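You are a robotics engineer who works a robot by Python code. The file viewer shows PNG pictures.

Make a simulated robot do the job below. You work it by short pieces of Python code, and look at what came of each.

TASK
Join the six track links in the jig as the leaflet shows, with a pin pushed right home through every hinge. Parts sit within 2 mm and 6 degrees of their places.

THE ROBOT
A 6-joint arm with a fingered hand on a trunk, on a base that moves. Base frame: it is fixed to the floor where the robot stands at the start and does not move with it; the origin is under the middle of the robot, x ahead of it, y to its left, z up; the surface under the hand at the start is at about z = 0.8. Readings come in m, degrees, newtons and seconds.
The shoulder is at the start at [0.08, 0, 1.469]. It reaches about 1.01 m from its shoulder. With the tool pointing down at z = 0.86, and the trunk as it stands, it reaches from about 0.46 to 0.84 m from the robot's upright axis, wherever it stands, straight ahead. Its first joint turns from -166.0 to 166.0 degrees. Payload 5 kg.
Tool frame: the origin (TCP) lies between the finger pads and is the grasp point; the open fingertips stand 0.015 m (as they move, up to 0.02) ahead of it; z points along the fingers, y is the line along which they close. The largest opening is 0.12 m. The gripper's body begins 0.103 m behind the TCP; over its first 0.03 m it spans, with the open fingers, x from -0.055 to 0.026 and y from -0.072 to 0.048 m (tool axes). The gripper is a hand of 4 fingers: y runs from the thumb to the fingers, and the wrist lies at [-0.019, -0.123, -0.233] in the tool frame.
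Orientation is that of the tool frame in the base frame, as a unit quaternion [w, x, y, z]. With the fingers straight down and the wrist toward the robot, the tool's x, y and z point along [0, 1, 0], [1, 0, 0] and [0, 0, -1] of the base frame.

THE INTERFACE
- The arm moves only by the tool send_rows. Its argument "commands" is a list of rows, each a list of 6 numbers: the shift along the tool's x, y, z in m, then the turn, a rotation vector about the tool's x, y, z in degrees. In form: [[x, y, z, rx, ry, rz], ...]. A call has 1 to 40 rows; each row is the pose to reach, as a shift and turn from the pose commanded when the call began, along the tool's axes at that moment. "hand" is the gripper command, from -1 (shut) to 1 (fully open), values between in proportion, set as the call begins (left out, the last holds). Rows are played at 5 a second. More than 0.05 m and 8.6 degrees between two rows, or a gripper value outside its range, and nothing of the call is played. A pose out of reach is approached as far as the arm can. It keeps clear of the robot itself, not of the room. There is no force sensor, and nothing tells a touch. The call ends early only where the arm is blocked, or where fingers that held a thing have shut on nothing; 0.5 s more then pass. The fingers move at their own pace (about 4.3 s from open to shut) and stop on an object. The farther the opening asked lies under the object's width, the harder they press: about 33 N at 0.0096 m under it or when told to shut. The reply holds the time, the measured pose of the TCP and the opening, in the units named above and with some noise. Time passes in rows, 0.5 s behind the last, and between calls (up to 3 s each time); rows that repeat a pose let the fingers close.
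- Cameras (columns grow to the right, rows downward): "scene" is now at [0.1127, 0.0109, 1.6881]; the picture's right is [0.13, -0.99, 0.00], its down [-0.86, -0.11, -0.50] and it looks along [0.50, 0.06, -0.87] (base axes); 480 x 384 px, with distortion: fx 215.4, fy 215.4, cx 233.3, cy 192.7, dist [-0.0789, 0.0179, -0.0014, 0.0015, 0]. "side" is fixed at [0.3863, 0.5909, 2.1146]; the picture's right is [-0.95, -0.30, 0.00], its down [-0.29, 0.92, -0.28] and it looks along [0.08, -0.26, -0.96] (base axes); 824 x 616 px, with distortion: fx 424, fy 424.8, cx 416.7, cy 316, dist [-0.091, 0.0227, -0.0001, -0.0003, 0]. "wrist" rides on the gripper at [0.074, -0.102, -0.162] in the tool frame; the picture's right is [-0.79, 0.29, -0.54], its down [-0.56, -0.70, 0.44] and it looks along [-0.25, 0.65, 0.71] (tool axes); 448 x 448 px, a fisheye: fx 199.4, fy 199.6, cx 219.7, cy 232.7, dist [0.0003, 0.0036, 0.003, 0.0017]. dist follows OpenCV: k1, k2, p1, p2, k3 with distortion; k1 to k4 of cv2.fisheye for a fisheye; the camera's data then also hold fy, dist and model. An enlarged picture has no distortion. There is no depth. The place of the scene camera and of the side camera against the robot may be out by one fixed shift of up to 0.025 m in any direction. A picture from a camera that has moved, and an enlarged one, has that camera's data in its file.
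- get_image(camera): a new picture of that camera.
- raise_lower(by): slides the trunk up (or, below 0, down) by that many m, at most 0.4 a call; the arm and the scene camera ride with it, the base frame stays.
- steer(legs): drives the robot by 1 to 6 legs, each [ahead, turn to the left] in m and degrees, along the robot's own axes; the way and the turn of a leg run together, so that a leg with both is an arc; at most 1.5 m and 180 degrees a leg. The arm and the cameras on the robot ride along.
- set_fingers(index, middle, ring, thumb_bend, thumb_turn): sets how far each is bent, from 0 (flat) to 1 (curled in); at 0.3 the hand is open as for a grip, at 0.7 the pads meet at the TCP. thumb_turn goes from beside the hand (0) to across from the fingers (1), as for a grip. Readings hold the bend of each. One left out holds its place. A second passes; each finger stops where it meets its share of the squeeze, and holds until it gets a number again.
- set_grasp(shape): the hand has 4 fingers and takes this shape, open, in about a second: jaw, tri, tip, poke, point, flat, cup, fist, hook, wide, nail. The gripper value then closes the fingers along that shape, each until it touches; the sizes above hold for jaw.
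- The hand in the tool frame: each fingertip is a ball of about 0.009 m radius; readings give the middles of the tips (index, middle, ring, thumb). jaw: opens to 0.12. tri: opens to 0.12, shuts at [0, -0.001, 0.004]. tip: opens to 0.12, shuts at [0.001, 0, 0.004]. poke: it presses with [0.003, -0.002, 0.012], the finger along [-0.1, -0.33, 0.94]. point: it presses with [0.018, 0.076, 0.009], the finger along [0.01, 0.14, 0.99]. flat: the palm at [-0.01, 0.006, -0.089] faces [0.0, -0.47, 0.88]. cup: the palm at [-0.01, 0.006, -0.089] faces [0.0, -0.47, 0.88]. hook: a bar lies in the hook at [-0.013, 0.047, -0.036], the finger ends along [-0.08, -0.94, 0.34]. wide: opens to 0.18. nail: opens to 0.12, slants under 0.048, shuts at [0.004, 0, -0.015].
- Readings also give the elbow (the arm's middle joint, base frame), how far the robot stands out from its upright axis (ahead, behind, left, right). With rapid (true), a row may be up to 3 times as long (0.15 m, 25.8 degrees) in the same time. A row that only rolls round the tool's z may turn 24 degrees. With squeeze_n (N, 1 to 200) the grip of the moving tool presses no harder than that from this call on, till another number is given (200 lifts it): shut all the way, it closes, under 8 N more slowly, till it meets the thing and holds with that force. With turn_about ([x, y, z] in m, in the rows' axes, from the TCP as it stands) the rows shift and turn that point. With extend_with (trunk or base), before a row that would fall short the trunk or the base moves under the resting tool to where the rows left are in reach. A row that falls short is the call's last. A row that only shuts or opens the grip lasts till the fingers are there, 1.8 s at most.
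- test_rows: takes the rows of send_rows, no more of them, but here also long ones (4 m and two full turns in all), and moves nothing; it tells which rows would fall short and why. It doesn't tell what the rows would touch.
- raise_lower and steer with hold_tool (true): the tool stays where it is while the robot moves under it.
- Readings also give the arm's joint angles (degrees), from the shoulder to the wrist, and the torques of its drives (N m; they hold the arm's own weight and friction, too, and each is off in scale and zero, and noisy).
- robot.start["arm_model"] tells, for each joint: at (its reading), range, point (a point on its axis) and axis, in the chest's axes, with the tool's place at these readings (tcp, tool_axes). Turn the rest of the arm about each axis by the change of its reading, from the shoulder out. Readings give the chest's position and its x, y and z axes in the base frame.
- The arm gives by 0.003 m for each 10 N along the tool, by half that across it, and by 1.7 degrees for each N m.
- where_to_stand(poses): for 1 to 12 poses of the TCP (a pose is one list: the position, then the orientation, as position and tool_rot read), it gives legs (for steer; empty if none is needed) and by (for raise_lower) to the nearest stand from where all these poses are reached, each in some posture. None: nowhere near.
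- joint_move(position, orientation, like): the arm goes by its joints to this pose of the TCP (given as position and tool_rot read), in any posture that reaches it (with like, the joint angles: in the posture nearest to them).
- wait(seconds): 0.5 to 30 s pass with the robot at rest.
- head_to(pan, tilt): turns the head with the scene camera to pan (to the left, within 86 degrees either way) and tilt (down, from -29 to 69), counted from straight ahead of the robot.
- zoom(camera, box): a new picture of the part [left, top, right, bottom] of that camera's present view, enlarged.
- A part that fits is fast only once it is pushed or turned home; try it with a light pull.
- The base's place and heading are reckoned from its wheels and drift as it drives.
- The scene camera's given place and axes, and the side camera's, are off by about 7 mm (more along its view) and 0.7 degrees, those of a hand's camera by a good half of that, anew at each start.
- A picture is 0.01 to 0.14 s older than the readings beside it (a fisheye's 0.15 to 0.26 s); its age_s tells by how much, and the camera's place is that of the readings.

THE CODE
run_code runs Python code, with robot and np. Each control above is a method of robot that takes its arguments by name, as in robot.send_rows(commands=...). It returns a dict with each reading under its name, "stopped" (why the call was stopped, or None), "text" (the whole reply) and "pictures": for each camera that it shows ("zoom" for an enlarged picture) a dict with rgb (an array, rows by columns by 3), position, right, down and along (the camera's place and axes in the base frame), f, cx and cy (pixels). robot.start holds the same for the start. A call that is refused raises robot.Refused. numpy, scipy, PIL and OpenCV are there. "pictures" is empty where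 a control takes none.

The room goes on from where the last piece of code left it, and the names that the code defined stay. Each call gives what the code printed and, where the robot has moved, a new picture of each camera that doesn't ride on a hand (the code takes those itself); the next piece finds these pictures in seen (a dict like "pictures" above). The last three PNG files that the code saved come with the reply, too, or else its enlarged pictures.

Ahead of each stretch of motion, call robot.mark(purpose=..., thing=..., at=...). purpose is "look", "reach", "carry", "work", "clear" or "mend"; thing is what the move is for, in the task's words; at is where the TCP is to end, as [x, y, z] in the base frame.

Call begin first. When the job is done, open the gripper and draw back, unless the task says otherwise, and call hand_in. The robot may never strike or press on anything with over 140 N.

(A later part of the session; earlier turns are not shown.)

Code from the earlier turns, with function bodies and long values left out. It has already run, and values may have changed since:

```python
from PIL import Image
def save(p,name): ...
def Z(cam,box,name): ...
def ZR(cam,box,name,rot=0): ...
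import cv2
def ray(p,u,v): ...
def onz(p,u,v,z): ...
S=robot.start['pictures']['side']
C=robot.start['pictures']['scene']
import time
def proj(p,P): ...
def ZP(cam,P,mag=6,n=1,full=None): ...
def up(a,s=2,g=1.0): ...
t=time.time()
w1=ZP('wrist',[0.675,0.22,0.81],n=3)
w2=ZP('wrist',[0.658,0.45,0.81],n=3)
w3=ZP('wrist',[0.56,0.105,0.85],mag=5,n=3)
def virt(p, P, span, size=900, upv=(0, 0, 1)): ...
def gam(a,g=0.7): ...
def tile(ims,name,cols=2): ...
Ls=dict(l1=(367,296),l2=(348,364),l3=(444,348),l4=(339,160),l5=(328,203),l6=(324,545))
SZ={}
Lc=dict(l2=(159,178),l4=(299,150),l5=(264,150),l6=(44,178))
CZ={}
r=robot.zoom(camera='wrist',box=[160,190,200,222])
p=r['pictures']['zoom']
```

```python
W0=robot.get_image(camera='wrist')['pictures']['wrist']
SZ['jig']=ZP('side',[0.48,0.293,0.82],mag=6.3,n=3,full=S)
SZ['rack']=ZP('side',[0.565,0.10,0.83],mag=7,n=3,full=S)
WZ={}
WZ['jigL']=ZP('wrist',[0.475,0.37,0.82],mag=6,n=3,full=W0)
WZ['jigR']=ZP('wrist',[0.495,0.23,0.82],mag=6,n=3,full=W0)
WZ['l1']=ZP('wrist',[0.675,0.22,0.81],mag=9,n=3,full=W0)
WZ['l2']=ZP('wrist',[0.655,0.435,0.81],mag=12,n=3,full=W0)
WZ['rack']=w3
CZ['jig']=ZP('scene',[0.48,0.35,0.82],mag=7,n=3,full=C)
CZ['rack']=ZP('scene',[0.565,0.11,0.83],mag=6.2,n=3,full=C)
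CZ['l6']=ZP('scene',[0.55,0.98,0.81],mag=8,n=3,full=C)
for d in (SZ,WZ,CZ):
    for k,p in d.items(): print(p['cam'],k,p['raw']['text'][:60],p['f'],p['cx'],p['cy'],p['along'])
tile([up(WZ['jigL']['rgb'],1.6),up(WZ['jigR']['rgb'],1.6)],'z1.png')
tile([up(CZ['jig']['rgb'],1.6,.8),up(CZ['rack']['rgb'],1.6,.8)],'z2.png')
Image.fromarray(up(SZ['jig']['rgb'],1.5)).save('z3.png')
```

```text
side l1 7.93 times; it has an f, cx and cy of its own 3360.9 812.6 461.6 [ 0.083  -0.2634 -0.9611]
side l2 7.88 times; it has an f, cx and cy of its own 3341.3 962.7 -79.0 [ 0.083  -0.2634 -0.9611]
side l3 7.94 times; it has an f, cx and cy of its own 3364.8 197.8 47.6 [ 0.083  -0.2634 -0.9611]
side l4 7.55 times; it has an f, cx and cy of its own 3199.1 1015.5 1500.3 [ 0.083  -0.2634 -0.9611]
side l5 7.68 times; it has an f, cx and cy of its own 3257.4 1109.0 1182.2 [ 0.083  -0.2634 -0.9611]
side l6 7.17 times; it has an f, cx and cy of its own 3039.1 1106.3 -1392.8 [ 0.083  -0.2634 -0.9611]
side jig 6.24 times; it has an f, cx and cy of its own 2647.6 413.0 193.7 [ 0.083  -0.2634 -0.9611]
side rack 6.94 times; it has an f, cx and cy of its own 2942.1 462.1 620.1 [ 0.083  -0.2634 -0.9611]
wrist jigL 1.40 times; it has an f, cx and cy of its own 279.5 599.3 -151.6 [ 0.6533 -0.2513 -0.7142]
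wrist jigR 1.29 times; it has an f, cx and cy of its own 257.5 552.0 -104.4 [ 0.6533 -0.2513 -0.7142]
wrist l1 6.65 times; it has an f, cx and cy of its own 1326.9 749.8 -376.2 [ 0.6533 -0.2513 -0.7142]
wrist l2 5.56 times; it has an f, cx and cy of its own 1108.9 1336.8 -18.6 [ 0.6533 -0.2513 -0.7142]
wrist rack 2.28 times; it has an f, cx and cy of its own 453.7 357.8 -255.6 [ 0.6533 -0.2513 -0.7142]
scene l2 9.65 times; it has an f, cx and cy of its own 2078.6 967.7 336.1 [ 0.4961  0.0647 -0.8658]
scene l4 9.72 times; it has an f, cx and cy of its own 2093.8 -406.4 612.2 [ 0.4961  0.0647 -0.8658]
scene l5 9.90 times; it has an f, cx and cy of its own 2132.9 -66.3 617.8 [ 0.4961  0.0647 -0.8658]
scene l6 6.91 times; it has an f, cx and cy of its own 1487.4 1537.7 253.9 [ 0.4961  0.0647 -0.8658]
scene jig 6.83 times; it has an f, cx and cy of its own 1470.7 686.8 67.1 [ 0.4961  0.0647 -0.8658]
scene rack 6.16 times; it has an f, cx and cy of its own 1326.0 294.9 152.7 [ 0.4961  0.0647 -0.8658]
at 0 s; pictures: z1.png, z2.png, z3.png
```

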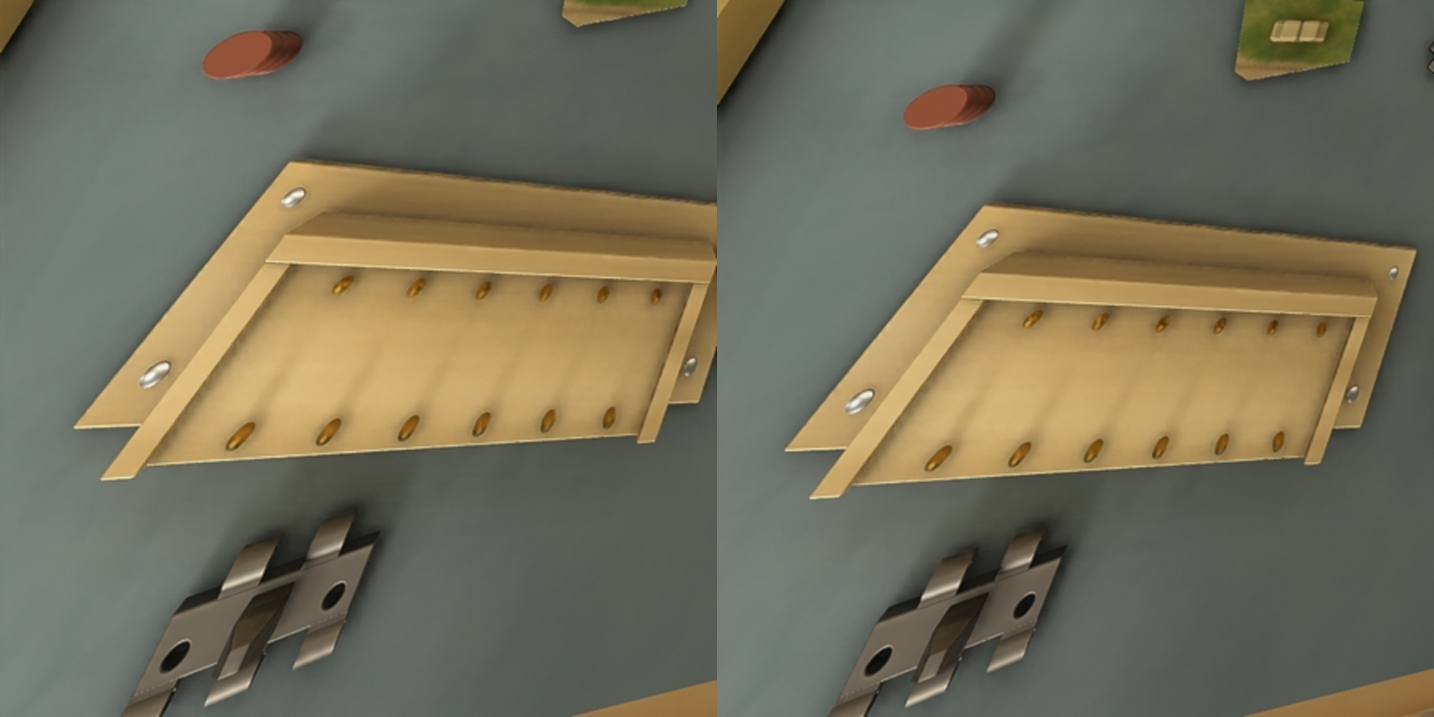

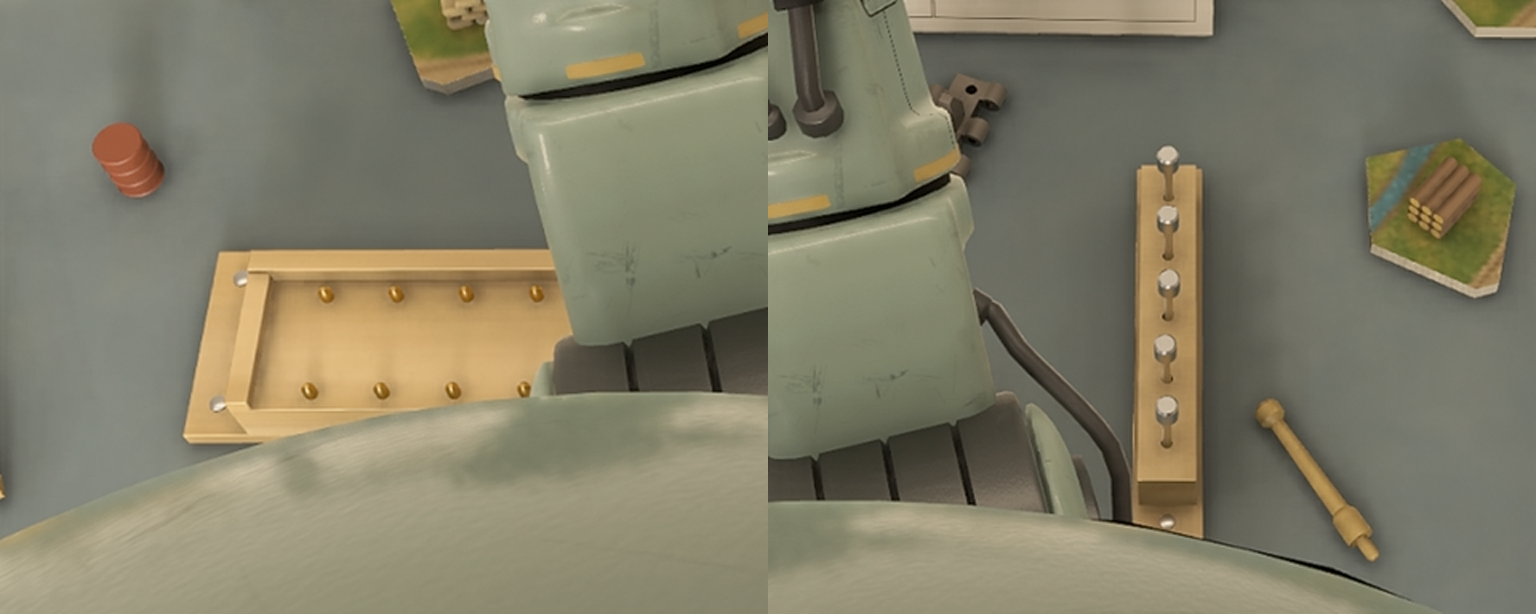

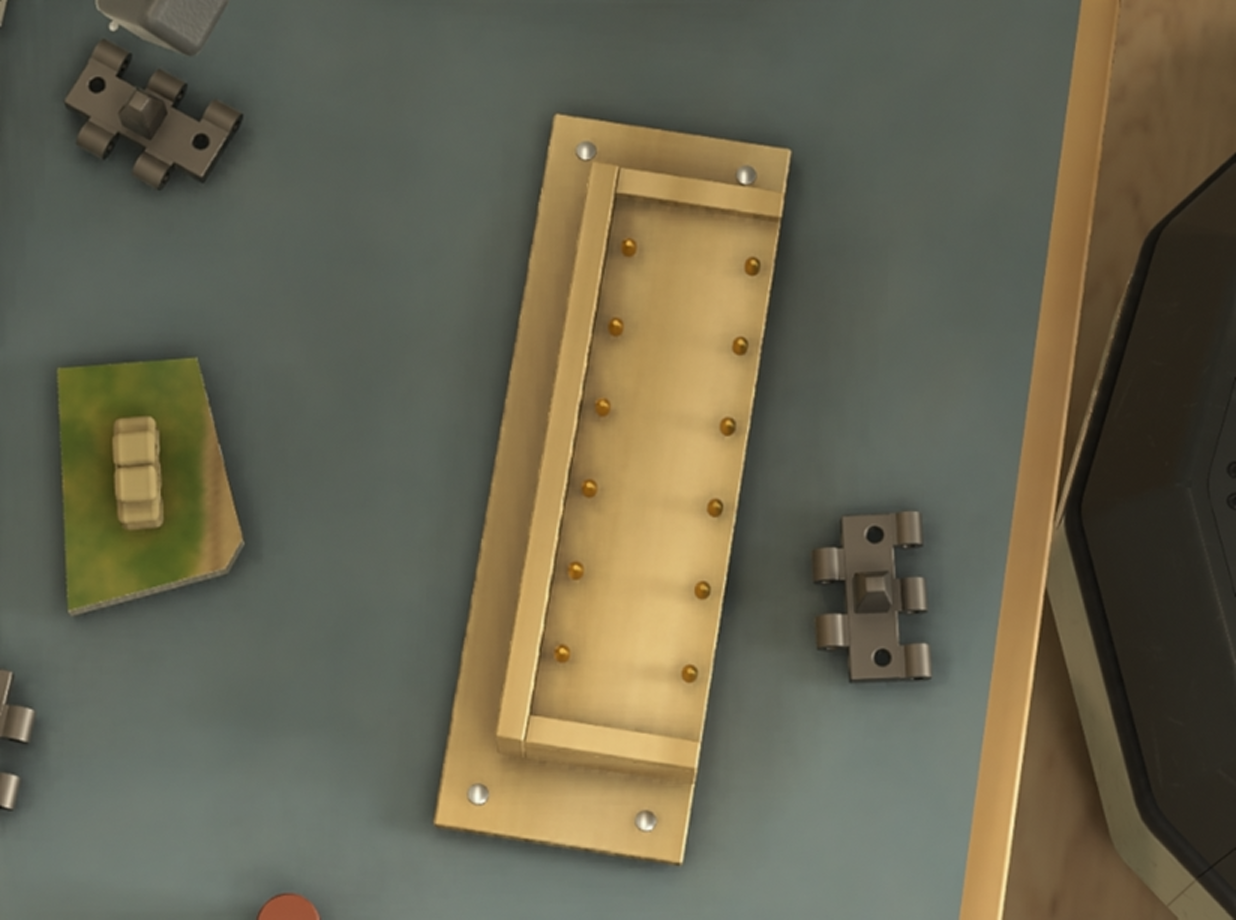

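```python
from scipy.spatial.transform import Rotation as Rot
from scipy.optimize import least_squares
OBS=[]
def add(p,s,off,**k):
    for n,(x,y) in k.items(): OBS.append((p,n,((x-off[0]+.5)/s-.5,(y-off[1]+.5)/s-.5)))
add(SZ['jig'],1.5,(0,0),sBR=(586,151),sFR=(746,175),sBL=(478,794),sFL=(646,821),pBR=(556,114),pFR=(790,149),pBL=(435,823),pFL=(681,861),
 b1=(562,653),b2=(575,571),b3=(589,488),b4=(602,407),b5=(615,326),b6=(629,247),f1=(689,673),f2=(702,590),f3=(715,508),f4=(727,426),f5=(740,346),f6=(752,266),
 l3R=(874,534),l3L=(882,657),l1F=(97,85),l1N=(200,142),wBL=(498,737),wFL=(698,767),wFLi=(700,742),wBR=(594,164),wFR=(783,193),wFRi=(780,217))
add(WZ['jigR'],1.6,(717,0),sBR=(1393,272),sFR=(1353,394),sBL=(987,238),sFL=(860,401),pBL=(984,207),pBR=(1416,250),pFR=(1360,427),pFL=(785,450),
 b1=(1032,319),b2=(1099,321),b3=(1161,323),b4=(1219,325),b5=(1272,327),b6=(1321,329),f1=(938,457),f2=(1019,453),f3=(1093,449),f4=(1160,446),f5=(1221,443),f6=(1278,441),
 l3R=(1024,605),l3L=(878,661),wBL=(979,273),wFL=(809,499),wFLi=(842,497),wBR=(1377,297),wFR=(1321,464),wFRi=(1305,465))
add(CZ['jig'],1.6,(0,0),sBL=(241,279),sFL=(218,404),pBL=(218,252),pFL=(184,436),b1=(326,294),b2=(396,294),b3=(466,293),b4=(537,293),f1=(309,390),f2=(381,390),f3=(453,389),wBL=(250,251),wFL=(227,402),wFLi=(250,402))
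add(CZ['rack'],1.6,(768,0),h5=(1168,156),h4=(1168,215),h3=(1169,279),h2=(1165,344),h1=(1167,406),l1F=(971,89))
add(w3,2,(0,0),h5=(653,187),h4=(635,295),h3=(615,424),h2=(587,568),h1=(564,719))
add(w1,2,(0,0),l1F=(636,434),l1N=(513,601)); add(w2,2,(0,0),l2L=(521,468),l2R=(674,520))
def addv(q,off,**k):
    for n,(x,y) in k.items():
        o,d=ray(q,x-off[0],y-off[1]); OBS.append((q['src'],n,tuple(proj(q['src'],o+d)[0])))
vs=lambda n: virt(SZ[n],onz(S,*Ls[n],0.8),0.08,450); vc=lambda n: virt(CZ[n],onz(C,*Lc[n],0.8),0.09,450)
addv(vs('l2'),(450,0),l2R=(746,149),l2L=(552,281)); addv(vc('l2'),(0,0),l2L=(151,162),l2R=(328,253))
addv(vs('l4'),(0,450),l4L=(149,718),l4R=(322,590)); addv(vc('l4'),(450,0),l4L=(570,217),l4R=(778,209))
addv(vs('l5'),(450,450),l5F=(610,579),l5N=(700,765)); addv(vc('l5'),(0,450),l5N=(207,712),l5F=(295,572))
CAL={c:np.zeros(6) for c in ('side','scene','wrist')}
def camR(p):
    M=np.stack([p['right'],p['down'],p['along']],1); U,_,Vt=np.linalg.svd(M); return U@Vt
def cal(p,c=None):
    c=CAL[p['cam']] if c is None else c
    R=camR(p); R2=R@Rot.from_rotvec(c[:3]).as_matrix(); q=dict(p)
    q['position']=np.array(p['position'])+R@c[3:]; q['right'],q['down'],q['along']=R2.T; return q
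def tri(rays):
    A=sum(np.eye(3)-np.outer(d,d) for o,d in rays); b=sum((np.eye(3)-np.outer(d,d))@o for o,d in rays); return np.linalg.solve(A,b)
names=sorted({n for _,n,_ in OBS})
P0=np.array([tri([ray(p,*uv) for p,m,uv in OBS if m==n]) for n in names])
def res(x):
    cs=dict(side=x[:6],scene=x[6:12],wrist=x[12:18]); P=x[18:].reshape(-1,3); r=[]
    for p,n,uv in OBS:
        q=cal(p,cs[p['cam']]); o,d=ray(q,*uv); e=P[names.index(n)]-o; r+=list((e-d*(e@d))/0.0004)
    r+=list(x[0:3]/0.012)+list(x[3:6]/0.015)+list(x[6:9]/0.012)+list(x[9:12]/0.015)+list(x[12:15]/0.006)+list(x[15:18]/0.003)
    zs=np.array([P[i,2] for i,n in enumerate(names) if n[0]=='l']); r+=list((zs-zs.mean())/0.0003)
    return np.array(r)
sol=least_squares(res,np.r_[np.zeros(18),P0.ravel()],x_scale=0.01)
x=sol.x; print(np.sqrt(np.mean(sol.fun**2)),x[:18].reshape(3,6))
PT=dict(zip(names,x[18:].reshape(-1,3)))
for n in names: print(n,PT[n],end='; ')
CAL=dict(side=x[:6],scene=x[6:12],wrist=x[12:18])
```

```text
0.3718925229431951 [[ 0.0036  0.0057  0.0006  0.0148 -0.0152  0.0203]
 [ 0.0015  0.0141 -0.0115  0.0098  0.0072 -0.0085]
 [ 0.0005 -0.002   0.004  -0.0007 -0.0015 -0.0002]]
b1 [0.4619 0.3385 0.8509]; b2 [0.466  0.3118 0.8505]; b3 [0.47   0.2846 0.8509]; b4 [0.4741 0.2573 0.8504]; b5 [0.4782 0.2305 0.852 ]; b6 [0.4819 0.2031 0.8512]; f1 [0.4215 0.3328 0.8511]; f2 [0.4254 0.3057 0.8508]; f3 [0.4295 0.2786 0.8509]; f4 [0.4336 0.2515 0.8513]; f5 [0.4374 0.2245 0.8509]; f6 [0.4415 0.1973 0.8516]; h1 [0.4874 0.0675 0.8842]; h2 [0.5165 0.0727 0.8841]; h3 [0.5486 0.0758 0.8836]; h4 [0.581  0.0811 0.8831]; h5 [0.6117 0.0857 0.883 ]; l1F [0.6738 0.1941 0.8231]; l1N [0.6335 0.2028 0.823 ]; l2L [0.638  0.4414 0.823 ]; l2R [0.6428 0.4007 0.823 ]; l3L [0.364  0.3035 0.823 ]; l3R [0.378  0.2649 0.823 ]; l4L [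 0.925  -0.2433  0.823 ]; l4R [ 0.9157 -0.2835  0.823 ]; l5F [ 0.9146 -0.0917  0.823 ]; l5N [ 0.8783 -0.0715  0.823 ]; pBL [0.4859 0.3983 0.8231]; pBR [0.522  0.1572 0.8223]; pFL [0.4068 0.3866 0.8222]; pFR [0.4425 0.1459 0.8241]; sBL [0.4757 0.3857 0.8228]; sBR [0.5082 0.1671 0.8232]; sFL [0.4215 0.3776 0.8226]; sFR [0.4541 0.1592 0.8245]; wBL [0.473  0.371  0.8568]; wBR [0.5011 0.1802 0.855 ]; wFL [0.4103 0.3609 0.855 ]; wFLi [0.4117 0.3525 0.8545]; wFR [0.4388 0.1712 0.8567]; wFRi [0.4373 0.1792 0.856 ];
at 0 s; pictures: none, as the robot has not moved
```

```python
def q2R(q): return Rot.from_quat([q[1],q[2],q[3],q[0]]).as_matrix()
def R2q(R): q=Rot.from_matrix(R).as_quat(); return [float(q[3]),float(q[0]),float(q[1]),float(q[2])]
st=robot.start; Rs=q2R(st['tool_rot']); ps=np.array(st['position'])
tips=ps+np.array(st['fingertips'])@Rs.T
def dots(q,P,col=(255,0,0),r=2):
    im=np.ascontiguousarray(q['rgb'])
    for u,v in proj(q,P): cv2.circle(im,(int(round(u*16)),int(round(v*16))),int(r*16),col,1,cv2.LINE_AA,4)
    q['rgb']=im; return q
a=ZP('wrist',tips[1],mag=8,n=2,full=W0); b=ZP('wrist',tips[3],mag=9,n=2,full=W0)
c=ZP('side',ps+[-.02,.02,.07],mag=6,n=2,full=S); d=ZP('scene',tips[1],mag=8,n=2,full=C)
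HS=c
ims=[]
for p,P,sp in ((a,tips[1],.12),(b,tips[3],.08),(d,tips[1],.12)):
    q=virt(cal(p),P,sp,600); q['rgb']=gam(q['rgb']); ims.append(dots(q,tips,r=.009/sp*600))
tile(ims,'z1.png',3)
q=virt(cal(c),ps+[-.02,.02,.07],.26,900); q['rgb']=gam(q['rgb']); dots(q,tips,r=30); dots(q,[W0['position']]); save(q,'z2.png')
print(camR(S)@CAL['side'][3:],camR(C)@CAL['scene'][3:])
```

```text
[-0.008  -0.0237 -0.0153] [-0.0092 -0.0111  0.0038]
at 0 s; pictures: z1.png, z2.png
```

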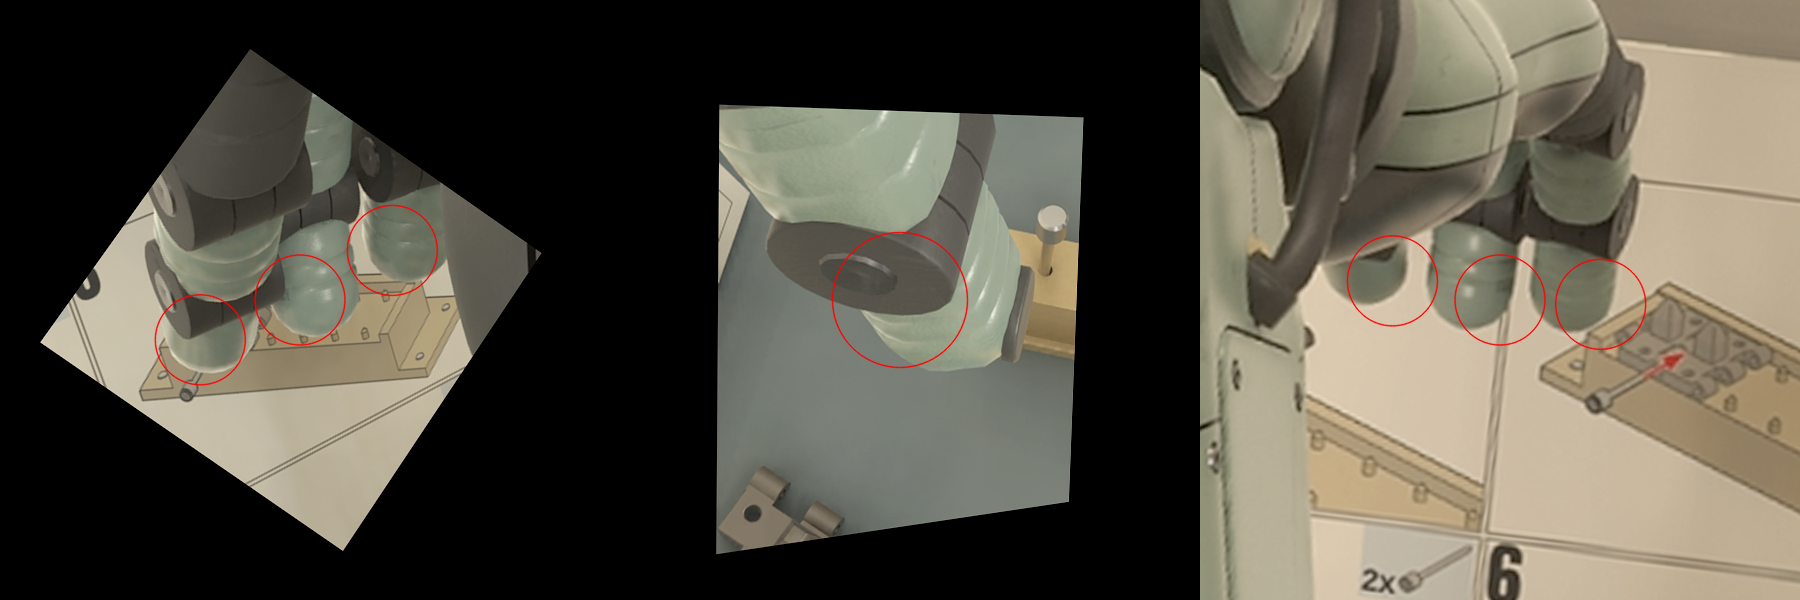

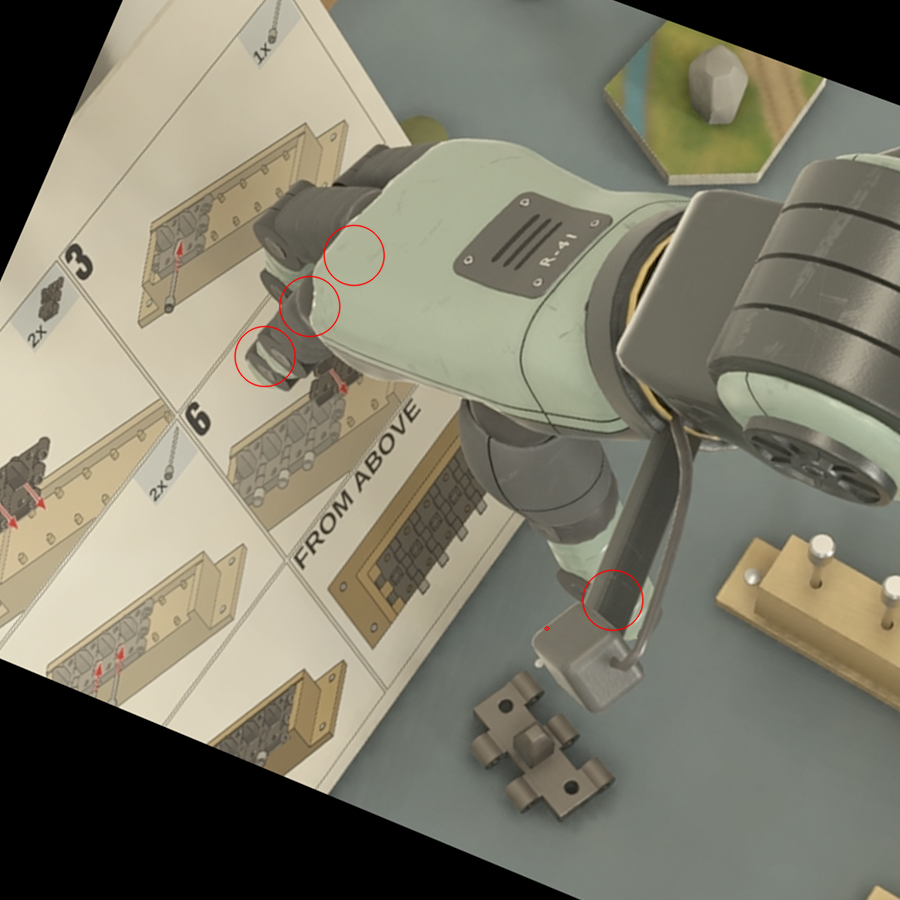

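```python
for i in range(4):
    r=robot.get_image(camera='wrist'); p=r['pictures']['wrist']; print(list(r.keys()),r['text'],p['position'],p['along'])
print(robot.test_rows(commands=[[0,0,0,0,0,0]]))
a=ZR('scene',[270,200,400,310],'z1.png',0)
b=ZR('side',[440,180,824,560],'z2.png',0)
c=ZR('scene',[0,200,130,310],'z3.png',0)
S['cam']='side';C['cam']='scene';W0['cam']='wrist'
print(onz(cal(S),750,285,0.45),onz(cal(S),712,368,0.0),onz(cal(S),470,335,0.25),onz(cal(S),545,345,0.3))
```

```text
['stopped', 'text', 'taken', 'pictures'] taken [0.5787 0.2986 1.2597] [ 0.6533 -0.2513 -0.7142]
['stopped', 'text', 'taken', 'pictures'] taken [0.5787 0.2986 1.2597] [ 0.6533 -0.2513 -0.7142]
['stopped', 'text', 'taken', 'pictures'] taken [0.5787 0.2986 1.2597] [ 0.6533 -0.2513 -0.7142]
['stopped', 'text', 'taken', 'pictures'] taken [0.5787 0.2986 1.2597] [ 0.6533 -0.2513 -0.7142]
{'stopped': None, 'text': 'every row is in reach\nfingertips at the last pose, as now bent (base frame): [[0.746, 0.233, 1.096], [0.747, 0.211, 1.095], [0.747, 0.189, 1.1], [0.609, 0.225, 1.098]]', 'every row is in reach': '', 'fingertips at the last pose, as now bent (base frame)': [[0.746, 0.233, 1.096], [0.747, 0.211, 1.095], [0.747, 0.189, 1.1], [0.609, 0.225, 1.098]], 'pictures': {}}
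[-0.8428 -0.4685  0.45  ] [-1.0045 -0.2125  0.    ] [0.2745 0.063  0.25  ] [-0.05    0.0217  0.3   ]
at 0 s; pictures: scene, side, z1.png, z2.png, z3.png
```

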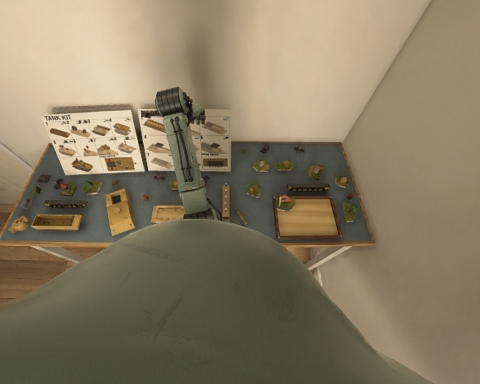

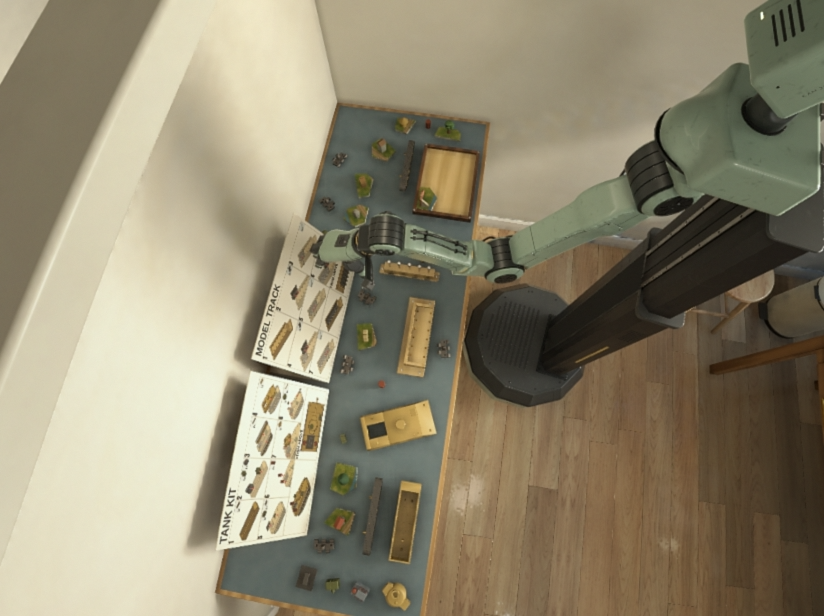

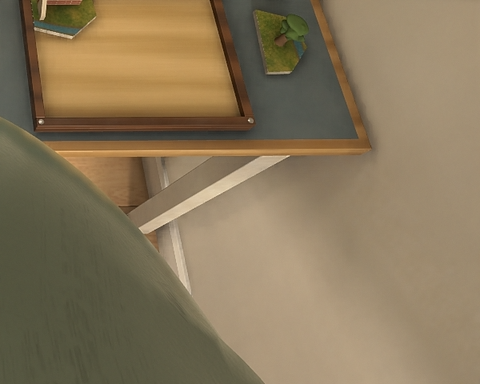

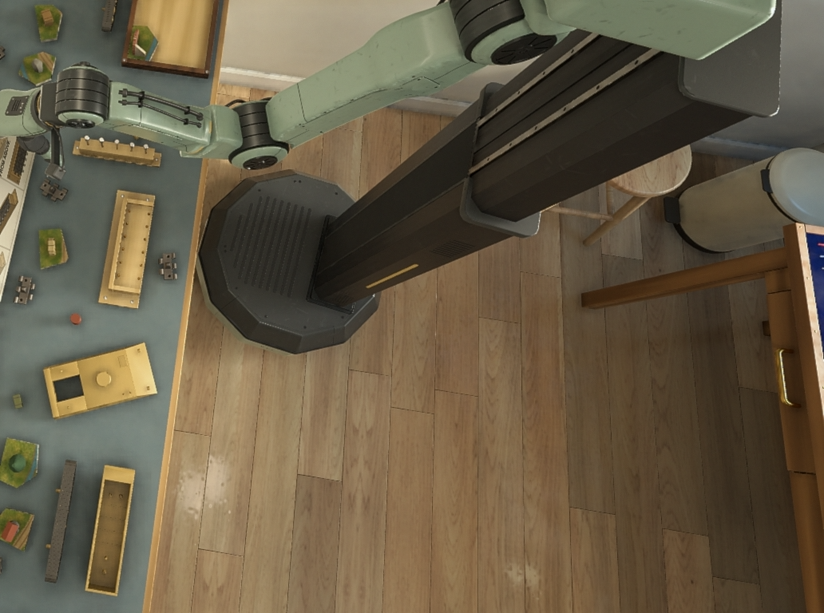

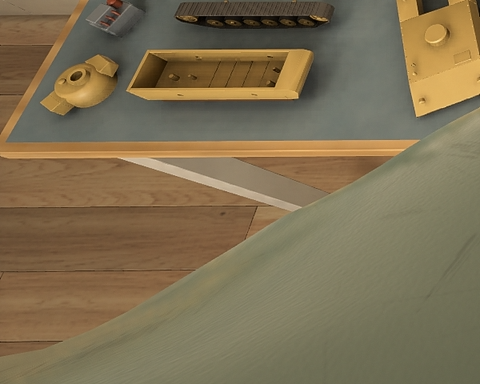

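```python
from scipy.spatial import ConvexHull
from scipy.ndimage import map_coordinates, gaussian_filter
# hand constraints for the camera adjustment
KN=[]
a_=ZP('wrist',tips[1],mag=8,n=1,full=W0); d_=ZP('scene',tips[1],mag=8,n=1,full=C)
def addk(p,P,sp,size,uv,X):
    q=virt(cal(p),P,sp,size); o,d=ray(q,*uv); KN.append((p,tuple(proj(cal(p),o+d)[0]),np.array(X)))
dz=np.array([0.0003,0,0.0012])
for uv,i in (((168,266),0),((270,286),1),((373,291),2)): addk(d_,tips[1],.12,600,uv,tips[i]+dz)
for uv,i in (((210,330),0),((318,294),1),((408,240),2)): addk(a_,tips[1],.12,600,uv,tips[i])
addk(HS,ps+[-.02,.02,.07],.26,900,(538,664),W0['position']+dz)
def res2(x):
    cs=dict(side=x[:6],scene=x[6:12],wrist=x[12:18]); r=list(res(x))
    for p,uv,X in KN:
        o,d=ray(cal(p,cs[p['cam']]),*uv); e=X-o; r+=list((e-d*(e@d))/0.0015)
    return np.array(r)
sol=least_squares(res2,sol.x,x_scale=0.01); x=sol.x
print(x[:18].reshape(3,6),sol.fun[-21:].reshape(-1,3)); PT=dict(zip(names,x[18:].reshape(-1,3))); CAL=dict(side=x[:6],scene=x[6:12],wrist=x[12:18])
print({k:PT[k] for k in ('l3L','l3R','b1','f1','b6','f6','h1')})
A=np.array
def seg(a,b,n):
    a,b=A(a,float),A(b,float); t=(np.arange(n)+.7)/(n+.4); return a+t[:,None]*(b-a),np.tile((b-a)/np.linalg.norm(b-a),(n,1))
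def basis(ax):
    ax=A(ax,float)/np.linalg.norm(ax); e=np.cross(ax,[0,1,0] if abs(ax[1])<.9 else [1,0,0]); e/=np.linalg.norm(e); return e,np.cross(ax,e)
def circ(c,ax,r,n):
    e,f=basis(ax); t=np.arange(n)*2*np.pi/n; co,si=np.cos(t)[:,None],np.sin(t)[:,None]
    return A(c)+r*(co*e+si*f),-si*e+co*f
def sil(a,b,r,cam,n,r2=None):
    a,b=A(a,float),A(b,float); s=np.cross(b-a,cam-a); s/=np.linalg.norm(s); r2=r if r2 is None else r2
    return [seg(a+r*s,b+r2*s,n),seg(a-r*s,b-r2*s,n)]
def boxv(lo,hi): return A([[x,y,z] for x in (lo[0],hi[0]) for y in (lo[1],hi[1]) for z in (lo[2],hi[2])],float)
def cylv(a,b,r,r2=None): return np.r_[circ(a,A(b)-A(a),r,20)[0],circ(b,A(b)-A(a),r if r2 is None else r2,20)[0]]
def rect(x0,x1,y0,y1,z,nx,ny): return [seg((x0,y0,z),(x1,y0,z),nx),seg((x0,y1,z),(x1,y1,z),nx),seg((x0,y0,z),(x0,y1,z),ny),seg((x1,y0,z),(x1,y1,z),ny)]
G=dict(L=55.,b=17.5,h=9.,rk=5.,p=27.4,k=10.6,hu=11.,hv=12.,h1=21.,h2=31.,tu=4.,tv=6.,hs=41.,hr=2.9,
  jf=32.,jw=42.,jp=5.,jx0=-27.5,jx1=28.,jx2=36.,jx3=53.,jy1=88.,jy2=96.,jy3=122.,pr=2.5,ph=5.,ph2=8.5,
  R=5.,H=12.,r=2.,S=55.)
def link_m(g,cam,solids=False):  # mm; x along hinge, +y two-knuckle side
    L,b,h,rk,p,k=g['L']/2,g['b']/2,g['h'],g['rk'],g['p']/2,g['k']; hu,hv,tu,tv=g['hu']/2,g['hv']/2,g['tu']/2,g['tv']/2
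    c=(L-k/2)/2
    kn=[(-L,-L+k,-p),(-k/2,k/2,-p),(L-k,L,-p),(-c-k/2,-c+k/2,p),(c-k/2,c+k/2,p)]
    if solids:
        return [boxv((-L,-b,0),(L,b,h)),np.r_[boxv((-hu,-hv,h),(hu,hv,g['h1'])),boxv((-tu,-tv,g['h1']),(tu,tv,g['h2']))]]+[cylv((x0,y,rk),(x1,y,rk),rk) for x0,x1,y in kn]+[boxv((x0,0,1),(x1,y,h)) for x0,x1,y in kn]
    E=[circ((s*g['hs']/2,0,h),(0,0,1),g['hr'],16) for s in (-1,1)]
    for s in (-1,1):
        for z in (h,0):
            E+=[seg((s*L,-b,z),(s*L,b,z),6),seg((s*L,b,z),(s*(c+k/2),b,z),4),seg((s*k/2,-b,z),(s*(L-k),-b,z),4)]
        E+=[seg((s*L,b,0),(s*L,b,h),2)]
        for t in (-1,1): E+=[seg((s*hu,t*hv,h),(s*hu,t*hv,g['h1']),3),seg((s*hu,t*hv,g['h1']),(s*tu,t*tv,g['h2']),3)]
    E+=[seg((-c+k/2,b,h),(c-k/2,b,h),4)]+rect(-hu,hu,-hv,hv,h,3,3)+rect(-hu,hu,-hv,hv,g['h1'],3,3)+rect(-tu,tu,-tv,tv,g['h2'],2,2)
    for x0,x1,y in kn:
        E+=sil((x0,y,rk),(x1,y,rk),rk,cam,4)+[circ((x,y,rk),(1,0,0),rk,14) for x in (x0,x1)]
    return E
def jig_m(g,cam,solids=False):   # origin: middle of the pegs, on the table
    x0,x1,x2,x3,y1,y2,y3,f,w,p=[g[k] for k in 'jx0 jx1 jx2 jx3 jy1 jy2 jy3 jf jw jp'.split()]
    pg=[(s*g['hs']/2,(2.5-i)*g['p']) for s in (-1,1) for i in range(6)]
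    if solids: return [boxv((x0,-y3,0),(x3,y3,p)),boxv((x0,-y2,0),(x2,y2,f)),boxv((x1,-y2,0),(x2,y2,w)),boxv((x0,y1,0),(x2,y2,w)),boxv((x0,-y2,0),(x2,-y1,w))]+[np.r_[cylv((x,y,f),(x,y,f+g['ph']),g['pr']),[[x,y,f+g['ph2']]]] for x,y in pg]
    E=[seg((x3,-y3,p),(x3,y3,p),24),seg((x0,-y3,0),(x0,y3,0),24),seg((x0,-y1,f),(x0,y1,f),30),seg((x1,-y1,f),(x1,y1,f),20),seg((x1,-y1,w),(x1,y1,w),24),seg((x2,-y2,w),(x2,y2,w),24)]
    for s in (-1,1):
        E+=[seg((x0,s*y3,p),(x3,s*y3,p),12),seg((x0,s*y3,0),(x3,s*y3,0),12),seg((x0,s*y2,p),(x0,s*y3,p),5),seg((x0,s*y2,w),(x2,s*y2,w),10),seg((x0,s*y1,w),(x1,s*y1,w),10),seg((x0,s*y1,f),(x1,s*y1,f),8),seg((x0,s*y2,p),(x0,s*y2,w),6),seg((x0,s*y1,w),(x0,s*y2,w),3),seg((x0,s*y2,p),(x2,s*y2,p),8)]
    for x,y in pg: E+=[circ((x,y,f),(0,0,1),g['pr'],10)]+sil((x,y,f),(x,y,f+g['ph']),g['pr'],cam,2)
    return E
def Rz(a): return Rot.from_euler('z',a,degrees=True).as_matrix()
def pose(v): # x,y,z (mm), yaw, [tilt x, tilt y] deg
    R=Rz(v[3])
    if len(v)>4: R=R@Rot.from_rotvec([v[4],v[5],0],degrees=True).as_matrix()
    return R,A(v[:3],float)/1000
def edges(m,g,T,cam):
    R,t=T; E=m(g,R.T@(A(cam['position'])-t)*1000)
    return np.concatenate([e[0] for e in E])@R.T/1000+t,np.concatenate([e[1] for e in E])@R.T
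def hulls(m,g,T): return [ConvexHull(v@T[0].T/1000+T[1]).equations for v in m(g,None,True)]
def visible(P,o,H,eps=0.00012):
    ok=np.ones(len(P),bool); D=o-P
    for h in H:
        a=P@h[:,:3].T+h[:,3]+eps; b=D@h[:,:3].T; b=np.where(abs(b)<1e-12,1e-12,b); t=-a/b
        t0=np.max(np.where(b<0,t,0),1); t1=np.min(np.where(b>0,t,1),1); ok&=~(np.maximum(t0,0)<t1)
    return ok
def smooth(p):
    if 'sm' not in p: p['sm']=gaussian_filter(np.sqrt(p['rgb']/255.)*255,(0.7,0.7,0))
    return p['sm']
def search(p,q,P,Tn,H,rng,thr=1.2):
    # returns index, target pixel, normal, px per mm
    im=smooth(p); o=A(q['position']); uv=proj(q,P); t=proj(q,P+Tn*1e-4)-uv; tl=np.linalg.norm(t,axis=1)+1e-12; t/=tl[:,None]; n=np.c_[-t[:,1],t[:,0]]
    d=P-o; d/=np.linalg.norm(d,axis=1)[:,None]; N=np.cross(d,Tn); sn=np.linalg.norm(N,axis=1)+1e-9; N/=sn[:,None]
    sc=abs(((proj(q,P+N*1e-3)-uv)*n).sum(1))
    ok=visible(P,o,H)&(uv[:,0]>4)&(uv[:,1]>4)&(uv[:,0]<im.shape[1]-5)&(uv[:,1]<im.shape[0]-5)&(sn>0.15)&(d@q['along']>0.1)
    if p.get('mask') is not None: ok&=map_coordinates(p['mask'].astype(float),[uv[:,1],uv[:,0]],order=0)<.5
    I=np.where(ok)[0]
    if len(I)==0: return I,uv[I],n[I],sc[I],sc[I]
    s=np.linspace(-1,1,41); off=s[None,:]*np.maximum(rng*sc[I],1.5)[:,None]
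    def samp(o_):
        out=0
        for w in (-1.2,0,1.2):
            X=uv[I,None,:]+o_[:,:,None]*n[I,None,:]+w*t[I,None,:]
            out=out+np.stack([map_coordinates(im[...,c],[X[...,1],X[...,0]],order=1,mode='nearest') for c in range(3)],-1)/3
        return out
    g=np.linalg.norm(samp(off+.6)-samp(off-.6),axis=-1)/1.2/1.7
    pk=(g[:,1:-1]>=g[:,:-2])&(g[:,1:-1]>=g[:,2:]); w=np.where(pk,g[:,1:-1],0)*np.exp(-s[1:-1]**2/0.8)
    j=w.argmax(1)+1; r=np.arange(len(I)); good=(w.max(1)>0)&(g[r,j]>thr)
    tg=uv[I]+off[r,j][:,None]*n[I]
    return I[good],tg[good],n[I][good],sc[I][good],np.minimum(g[r,j][good]/5,1)**.5
def fit(x0,build,rngs=(2,1,.6),prior=None,sig=0.15,verbose=True):
    # build(x) -> list of (raw picture, camera, [(model,g,T)...], extra hulls)
    x=A(x0,float)
    for rng in rngs:
        M=[]
        for p,q,objs,ex in build(x):
            H=list(ex)+[h for m,g,T in objs for h in hulls(m,g,T)]
            M.append([search(p,q,*edges(m,g,T,q),H,rng) for m,g,T in objs])
        def f(x):
            r=[]
            for (p,q,objs,ex),ms in zip(build(x),M):
                for (m,g,T),(I,tg,n,sc,w) in zip(objs,ms):
                    if len(I):
                        e=((proj(q,edges(m,g,T,q)[0][I])-tg)*n).sum(1)/sc; c=max(sig,rng/4)
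                        r.append(np.sign(e)*np.sqrt(np.log1p((e/c)**2))*c/sig*w*0.5)
            if prior: r.append(prior(x))
            return np.concatenate(r)
        so=least_squares(f,x,max_nfev=10,diff_step=None); x=so.x
    fit.n=[[len(m[0]) for m in ms] for ms in M]; fit.sd=np.sqrt(np.diag(np.linalg.pinv(so.jac.T@so.jac)))
    if verbose: print('fit n',fit.n,'rms',round(np.sqrt(np.mean(so.fun**2))*2*sig,3))
    return x
def overlay(q,objs,P,span,size=450,ex=(),g=0.7,upv=(0,0,1)):
    v=virt(q,P,span,size,upv); v['rgb']=gam(v['rgb'],g); H=list(ex)+[h for m,g_,T in objs for h in hulls(m,g_,T)]
    for m,g_,T in objs:
        Pp,_=edges(m,g_,T,q); Pp=Pp[visible(Pp,A(q['position']),H)]
        if len(Pp): dots(v,Pp,r=1)
    return v
def from_holes(a,b,psi):
    c=(a+b)/2*1000; d=b-a; y=np.degrees(np.arctan2(d[1],d[0])); y=psi+((y-psi+90)%180-90); return A([c[0],c[1],c[2]-G['h'],y])
LK=dict(l1=from_holes(PT['l1F'],PT['l1N'],-12),l2=from_holes(PT['l2L'],PT['l2R'],97),l3=from_holes(PT['l3L'],PT['l3R'],-70),l4=from_holes(PT['l4L'],PT['l4R'],-103),l5=from_holes(PT['l5F'],PT['l5N'],151))
q=vs('l6'); hh=[]
for uv in ((1037-900,746-450),(1212-900,592-450)):
    o,d=ray(q,*uv); hh.append(onz(cal(SZ['l6']),*proj(SZ['l6'],o+d)[0],PT['l1F'][2]))
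LK['l6']=from_holes(*hh,17); print(LK)
tile([overlay(cal(D[n]),[(link_m,G,pose(LK[n]))],pose(LK[n])[1]+[0,0,.01],.08) for D,n in ((SZ,'l4'),(SZ,'l6'),(CZ,'l2'),(CZ,'l4'),(CZ,'l5'),(WZ,'l1'))],'z1.png',3)
```

```text
[[-0.0032  0.0044 -0.0047  0.0146 -0.0265  0.014 ]
 [-0.0001  0.008  -0.0164  0.0218  0.0061 -0.0081]
 [ 0.0032 -0.0035 -0.0026 -0.0008 -0.0015  0.0062]] [[-0.0946  0.1266 -0.0493]
 [ 0.188  -0.5056  0.0121]
 [ 0.1036 -0.1204  0.0709]
 [-0.2979  0.878  -0.6631]
 [ 0.3992  1.3569 -0.3516]
 [-0.1345  0.9085 -0.783 ]
 [ 0.5718 -3.028   1.0433]]
{'l3L': array([0.3653, 0.2995, 0.813 ]), 'l3R': array([0.3797, 0.2605, 0.813 ]), 'b1': array([0.4644, 0.3355, 0.8417]), 'f1': array([0.4236, 0.3294, 0.8419]), 'b6': array([0.4854, 0.1986, 0.8416]), 'f6': array([0.4445, 0.1924, 0.842 ]), 'h1': array([0.4919, 0.0614, 0.8753])}
{'l1': array([659.25  , 195.0704, 804.0235, -11.6836]), 'l2': array([644.5716, 420.3597, 804.0128,  97.0401]), 'l3': array([372.5316, 279.9859, 804.0004, -69.7467]), 'l4': array([ 930.4485, -269.0241,  803.9932, -102.7986]), 'l5': array([905.609 , -85.9518, 803.9773, 151.2727]), 'l6': array([532.0113, 926.232 , 804.0423,  19.1   ])}
at 0 s; pictures: z1.png
```

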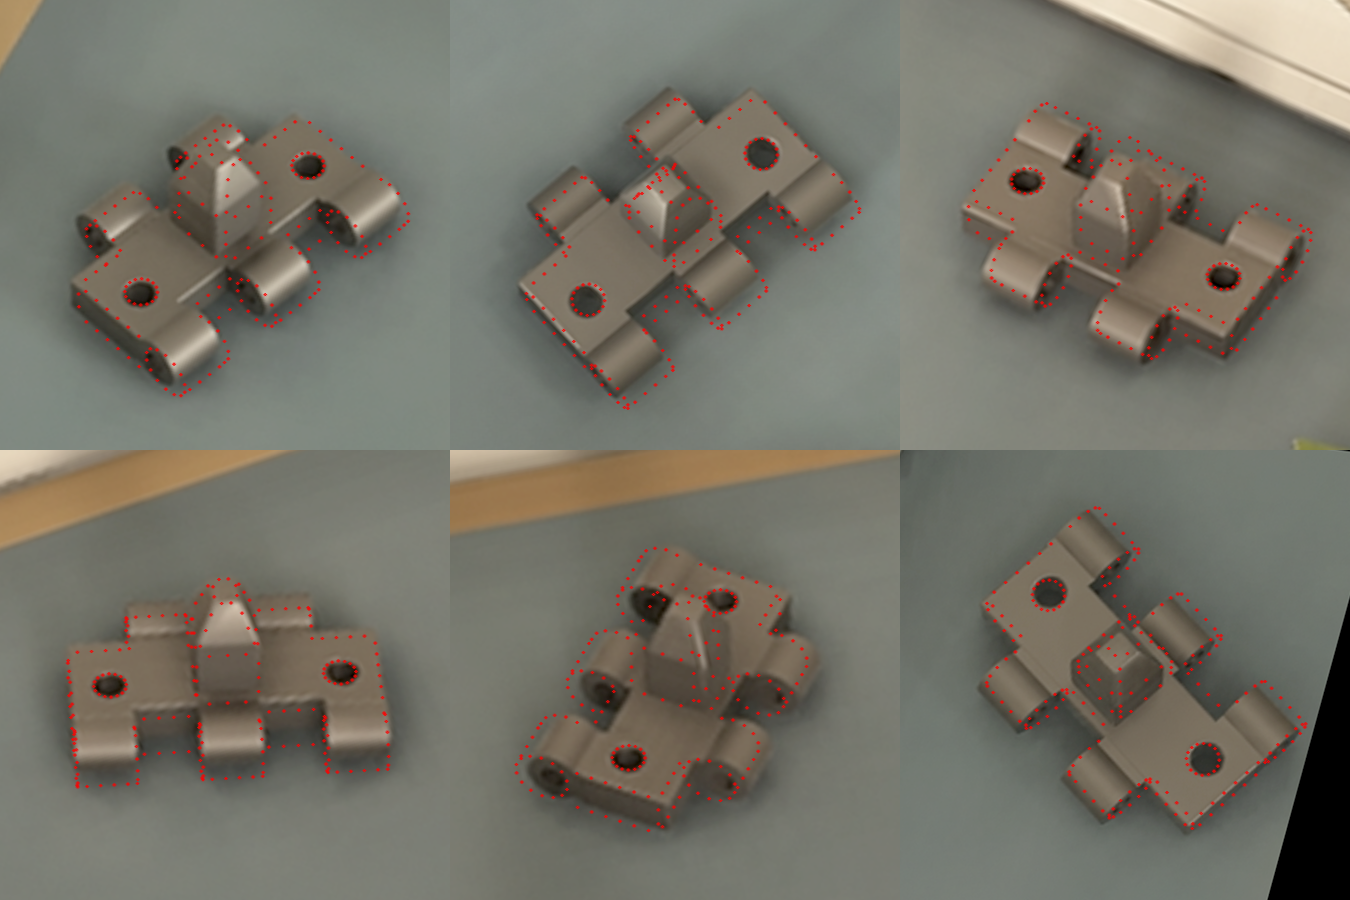

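```python
G.update(ho=-1.3,b1=8.5,b2=8.5,zk=5.,k2=10.6,c=11.,vo=0.,h=8.5,h1=21,h2=30)
def link_m(g,cam,solids=False):  # mm; x along hinge, +y two-knuckle side
    L,b1,b2,h,rk,p,k,k2,c,zk,vo=g['L']/2,g['b1'],g['b2'],g['h'],g['rk'],g['p']/2,g['k'],g['k2'],g['c'],g['zk'],g['vo']; hu,hv,tu,tv=g['hu']/2,g['hv']/2,g['tu']/2,g['tv']/2
    kn=[(-L,-L+k,-p),(-k/2,k/2,-p),(L-k,L,-p),(-c-k2/2,-c+k2/2,p),(c-k2/2,c+k2/2,p)]
    if solids:
        return [boxv((-L,-b2,0),(L,b1,h)),np.r_[boxv((-hu,vo-hv,h),(hu,vo+hv,g['h1'])),boxv((-tu,vo-tv,g['h1']),(tu,vo+tv,g['h2']))]]+[cylv((x0,y,zk),(x1,y,zk),rk) for x0,x1,y in kn]+[boxv((x0,0,1),(x1,y,h)) for x0,x1,y in kn]
    E=[circ((s*g['hs']/2,g['ho'],h),(0,0,1),g['hr'],16) for s in (-1,1)]
    for s in (-1,1):
        for z in (h,0):
            E+=[seg((s*L,-b2,z),(s*L,b1,z),6),seg((s*L,b1,z),(s*(c+k/2),b1,z),4),seg((s*k/2,-b2,z),(s*(L-k),-b2,z),4)]
        E+=[seg((s*L,b1,0),(s*L,b1,h),2)]
        for t in (-1,1): E+=[seg((s*hu,vo+t*hv,h),(s*hu,vo+t*hv,g['h1']),3),seg((s*hu,vo+t*hv,g['h1']),(s*tu,vo+t*tv,g['h2']),3)]
    E+=[seg((-c+k/2,b1,h),(c-k/2,b1,h),4)]+rect(-hu,hu,vo-hv,vo+hv,h,3,3)+rect(-hu,hu,vo-hv,vo+hv,g['h1'],3,3)+rect(-tu,tu,vo-tv,vo+tv,g['h2'],2,2)
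    for x0,x1,y in kn:
        E+=sil((x0,y,zk),(x1,y,zk),rk,cam,4)+[circ((x,y,zk),(1,0,0),rk,14) for x in (x0,x1)]
    return E
_B={}
def basis(ax):
    key=tuple(np.round(ax,9))
    if key not in _B:
        ax=A(ax,float)/np.linalg.norm(ax); e=np.cross(ax,[0,1,0] if abs(ax[1])<.9 else [1,0,0]); e/=np.linalg.norm(e); _B[key]=(e,np.cross(ax,e))
    return _B[key]
for n in LK: LK[n][:3]+=Rz(LK[n][3])@A([0,1.3,.5])
views=[(SZ,n) for n in LK]+[(CZ,'l2'),(CZ,'l4'),(CZ,'l5'),(WZ,'l1'),(WZ,'l2')]
gk='L b1 b2 h rk zk k k2 c hu hv h1 h2 tu tv hs hr ho vo p'.split()
VP=[]
for D,n in views:
    q=cal(D[n]); VP.append(fit(LK[n][[0,1,3]],lambda x:[(D[n],q,[(link_m,G,pose([x[0],x[1],LK[n][2],x[2]]))],[])],rngs=(1.5,1),verbose=False))
QS=[cal(D[n]) for D,n in views]
def build(x):
    g=dict(G,**dict(zip(gk,x))); y=x[len(gk):].reshape(-1,3)
    return [(D[n],QS[i],[(link_m,g,pose([y[i,0],y[i,1],LK[n][2],y[i,2]]))],[]) for i,(D,n) in enumerate(views)]
t=time.time(); g0=A([G[k] for k in gk])
x=fit(np.r_[g0,np.ravel(VP)],build,rngs=(1.5,1,.6),prior=lambda x:(x[:len(gk)]-g0)/1.5); print(time.time()-t)
G.update(zip(gk,x)); print({k:round(float(G[k]),2) for k in gk})
B=build(x); tile([overlay(B[i][1],B[i][2],B[i][2][0][2][1]+[0,0,.01],.08) for i in (3,4,6,7,8,9)],'z1.png',3)
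```

```text
fit n [[240], [221], [229], [205], [229], [240], [230], [201], [218], [234], [238]] rms 0.118
15.228625297546387
{'L': 55.55, 'b1': 8.35, 'b2': 8.4, 'h': 7.24, 'rk': 4.99, 'zk': 4.6, 'k': 10.83, 'k2': 10.7, 'c': 11.21, 'hu': 11.46, 'hv': 11.52, 'h1': 19.48, 'h2': 27.37, 'tu': 4.74, 'tv': 5.73, 'hs': 41.67, 'hr': 2.81, 'ho': -2.49, 'vo': 0.01, 'p': 27.34}
at 0 s; pictures: z1.png
```

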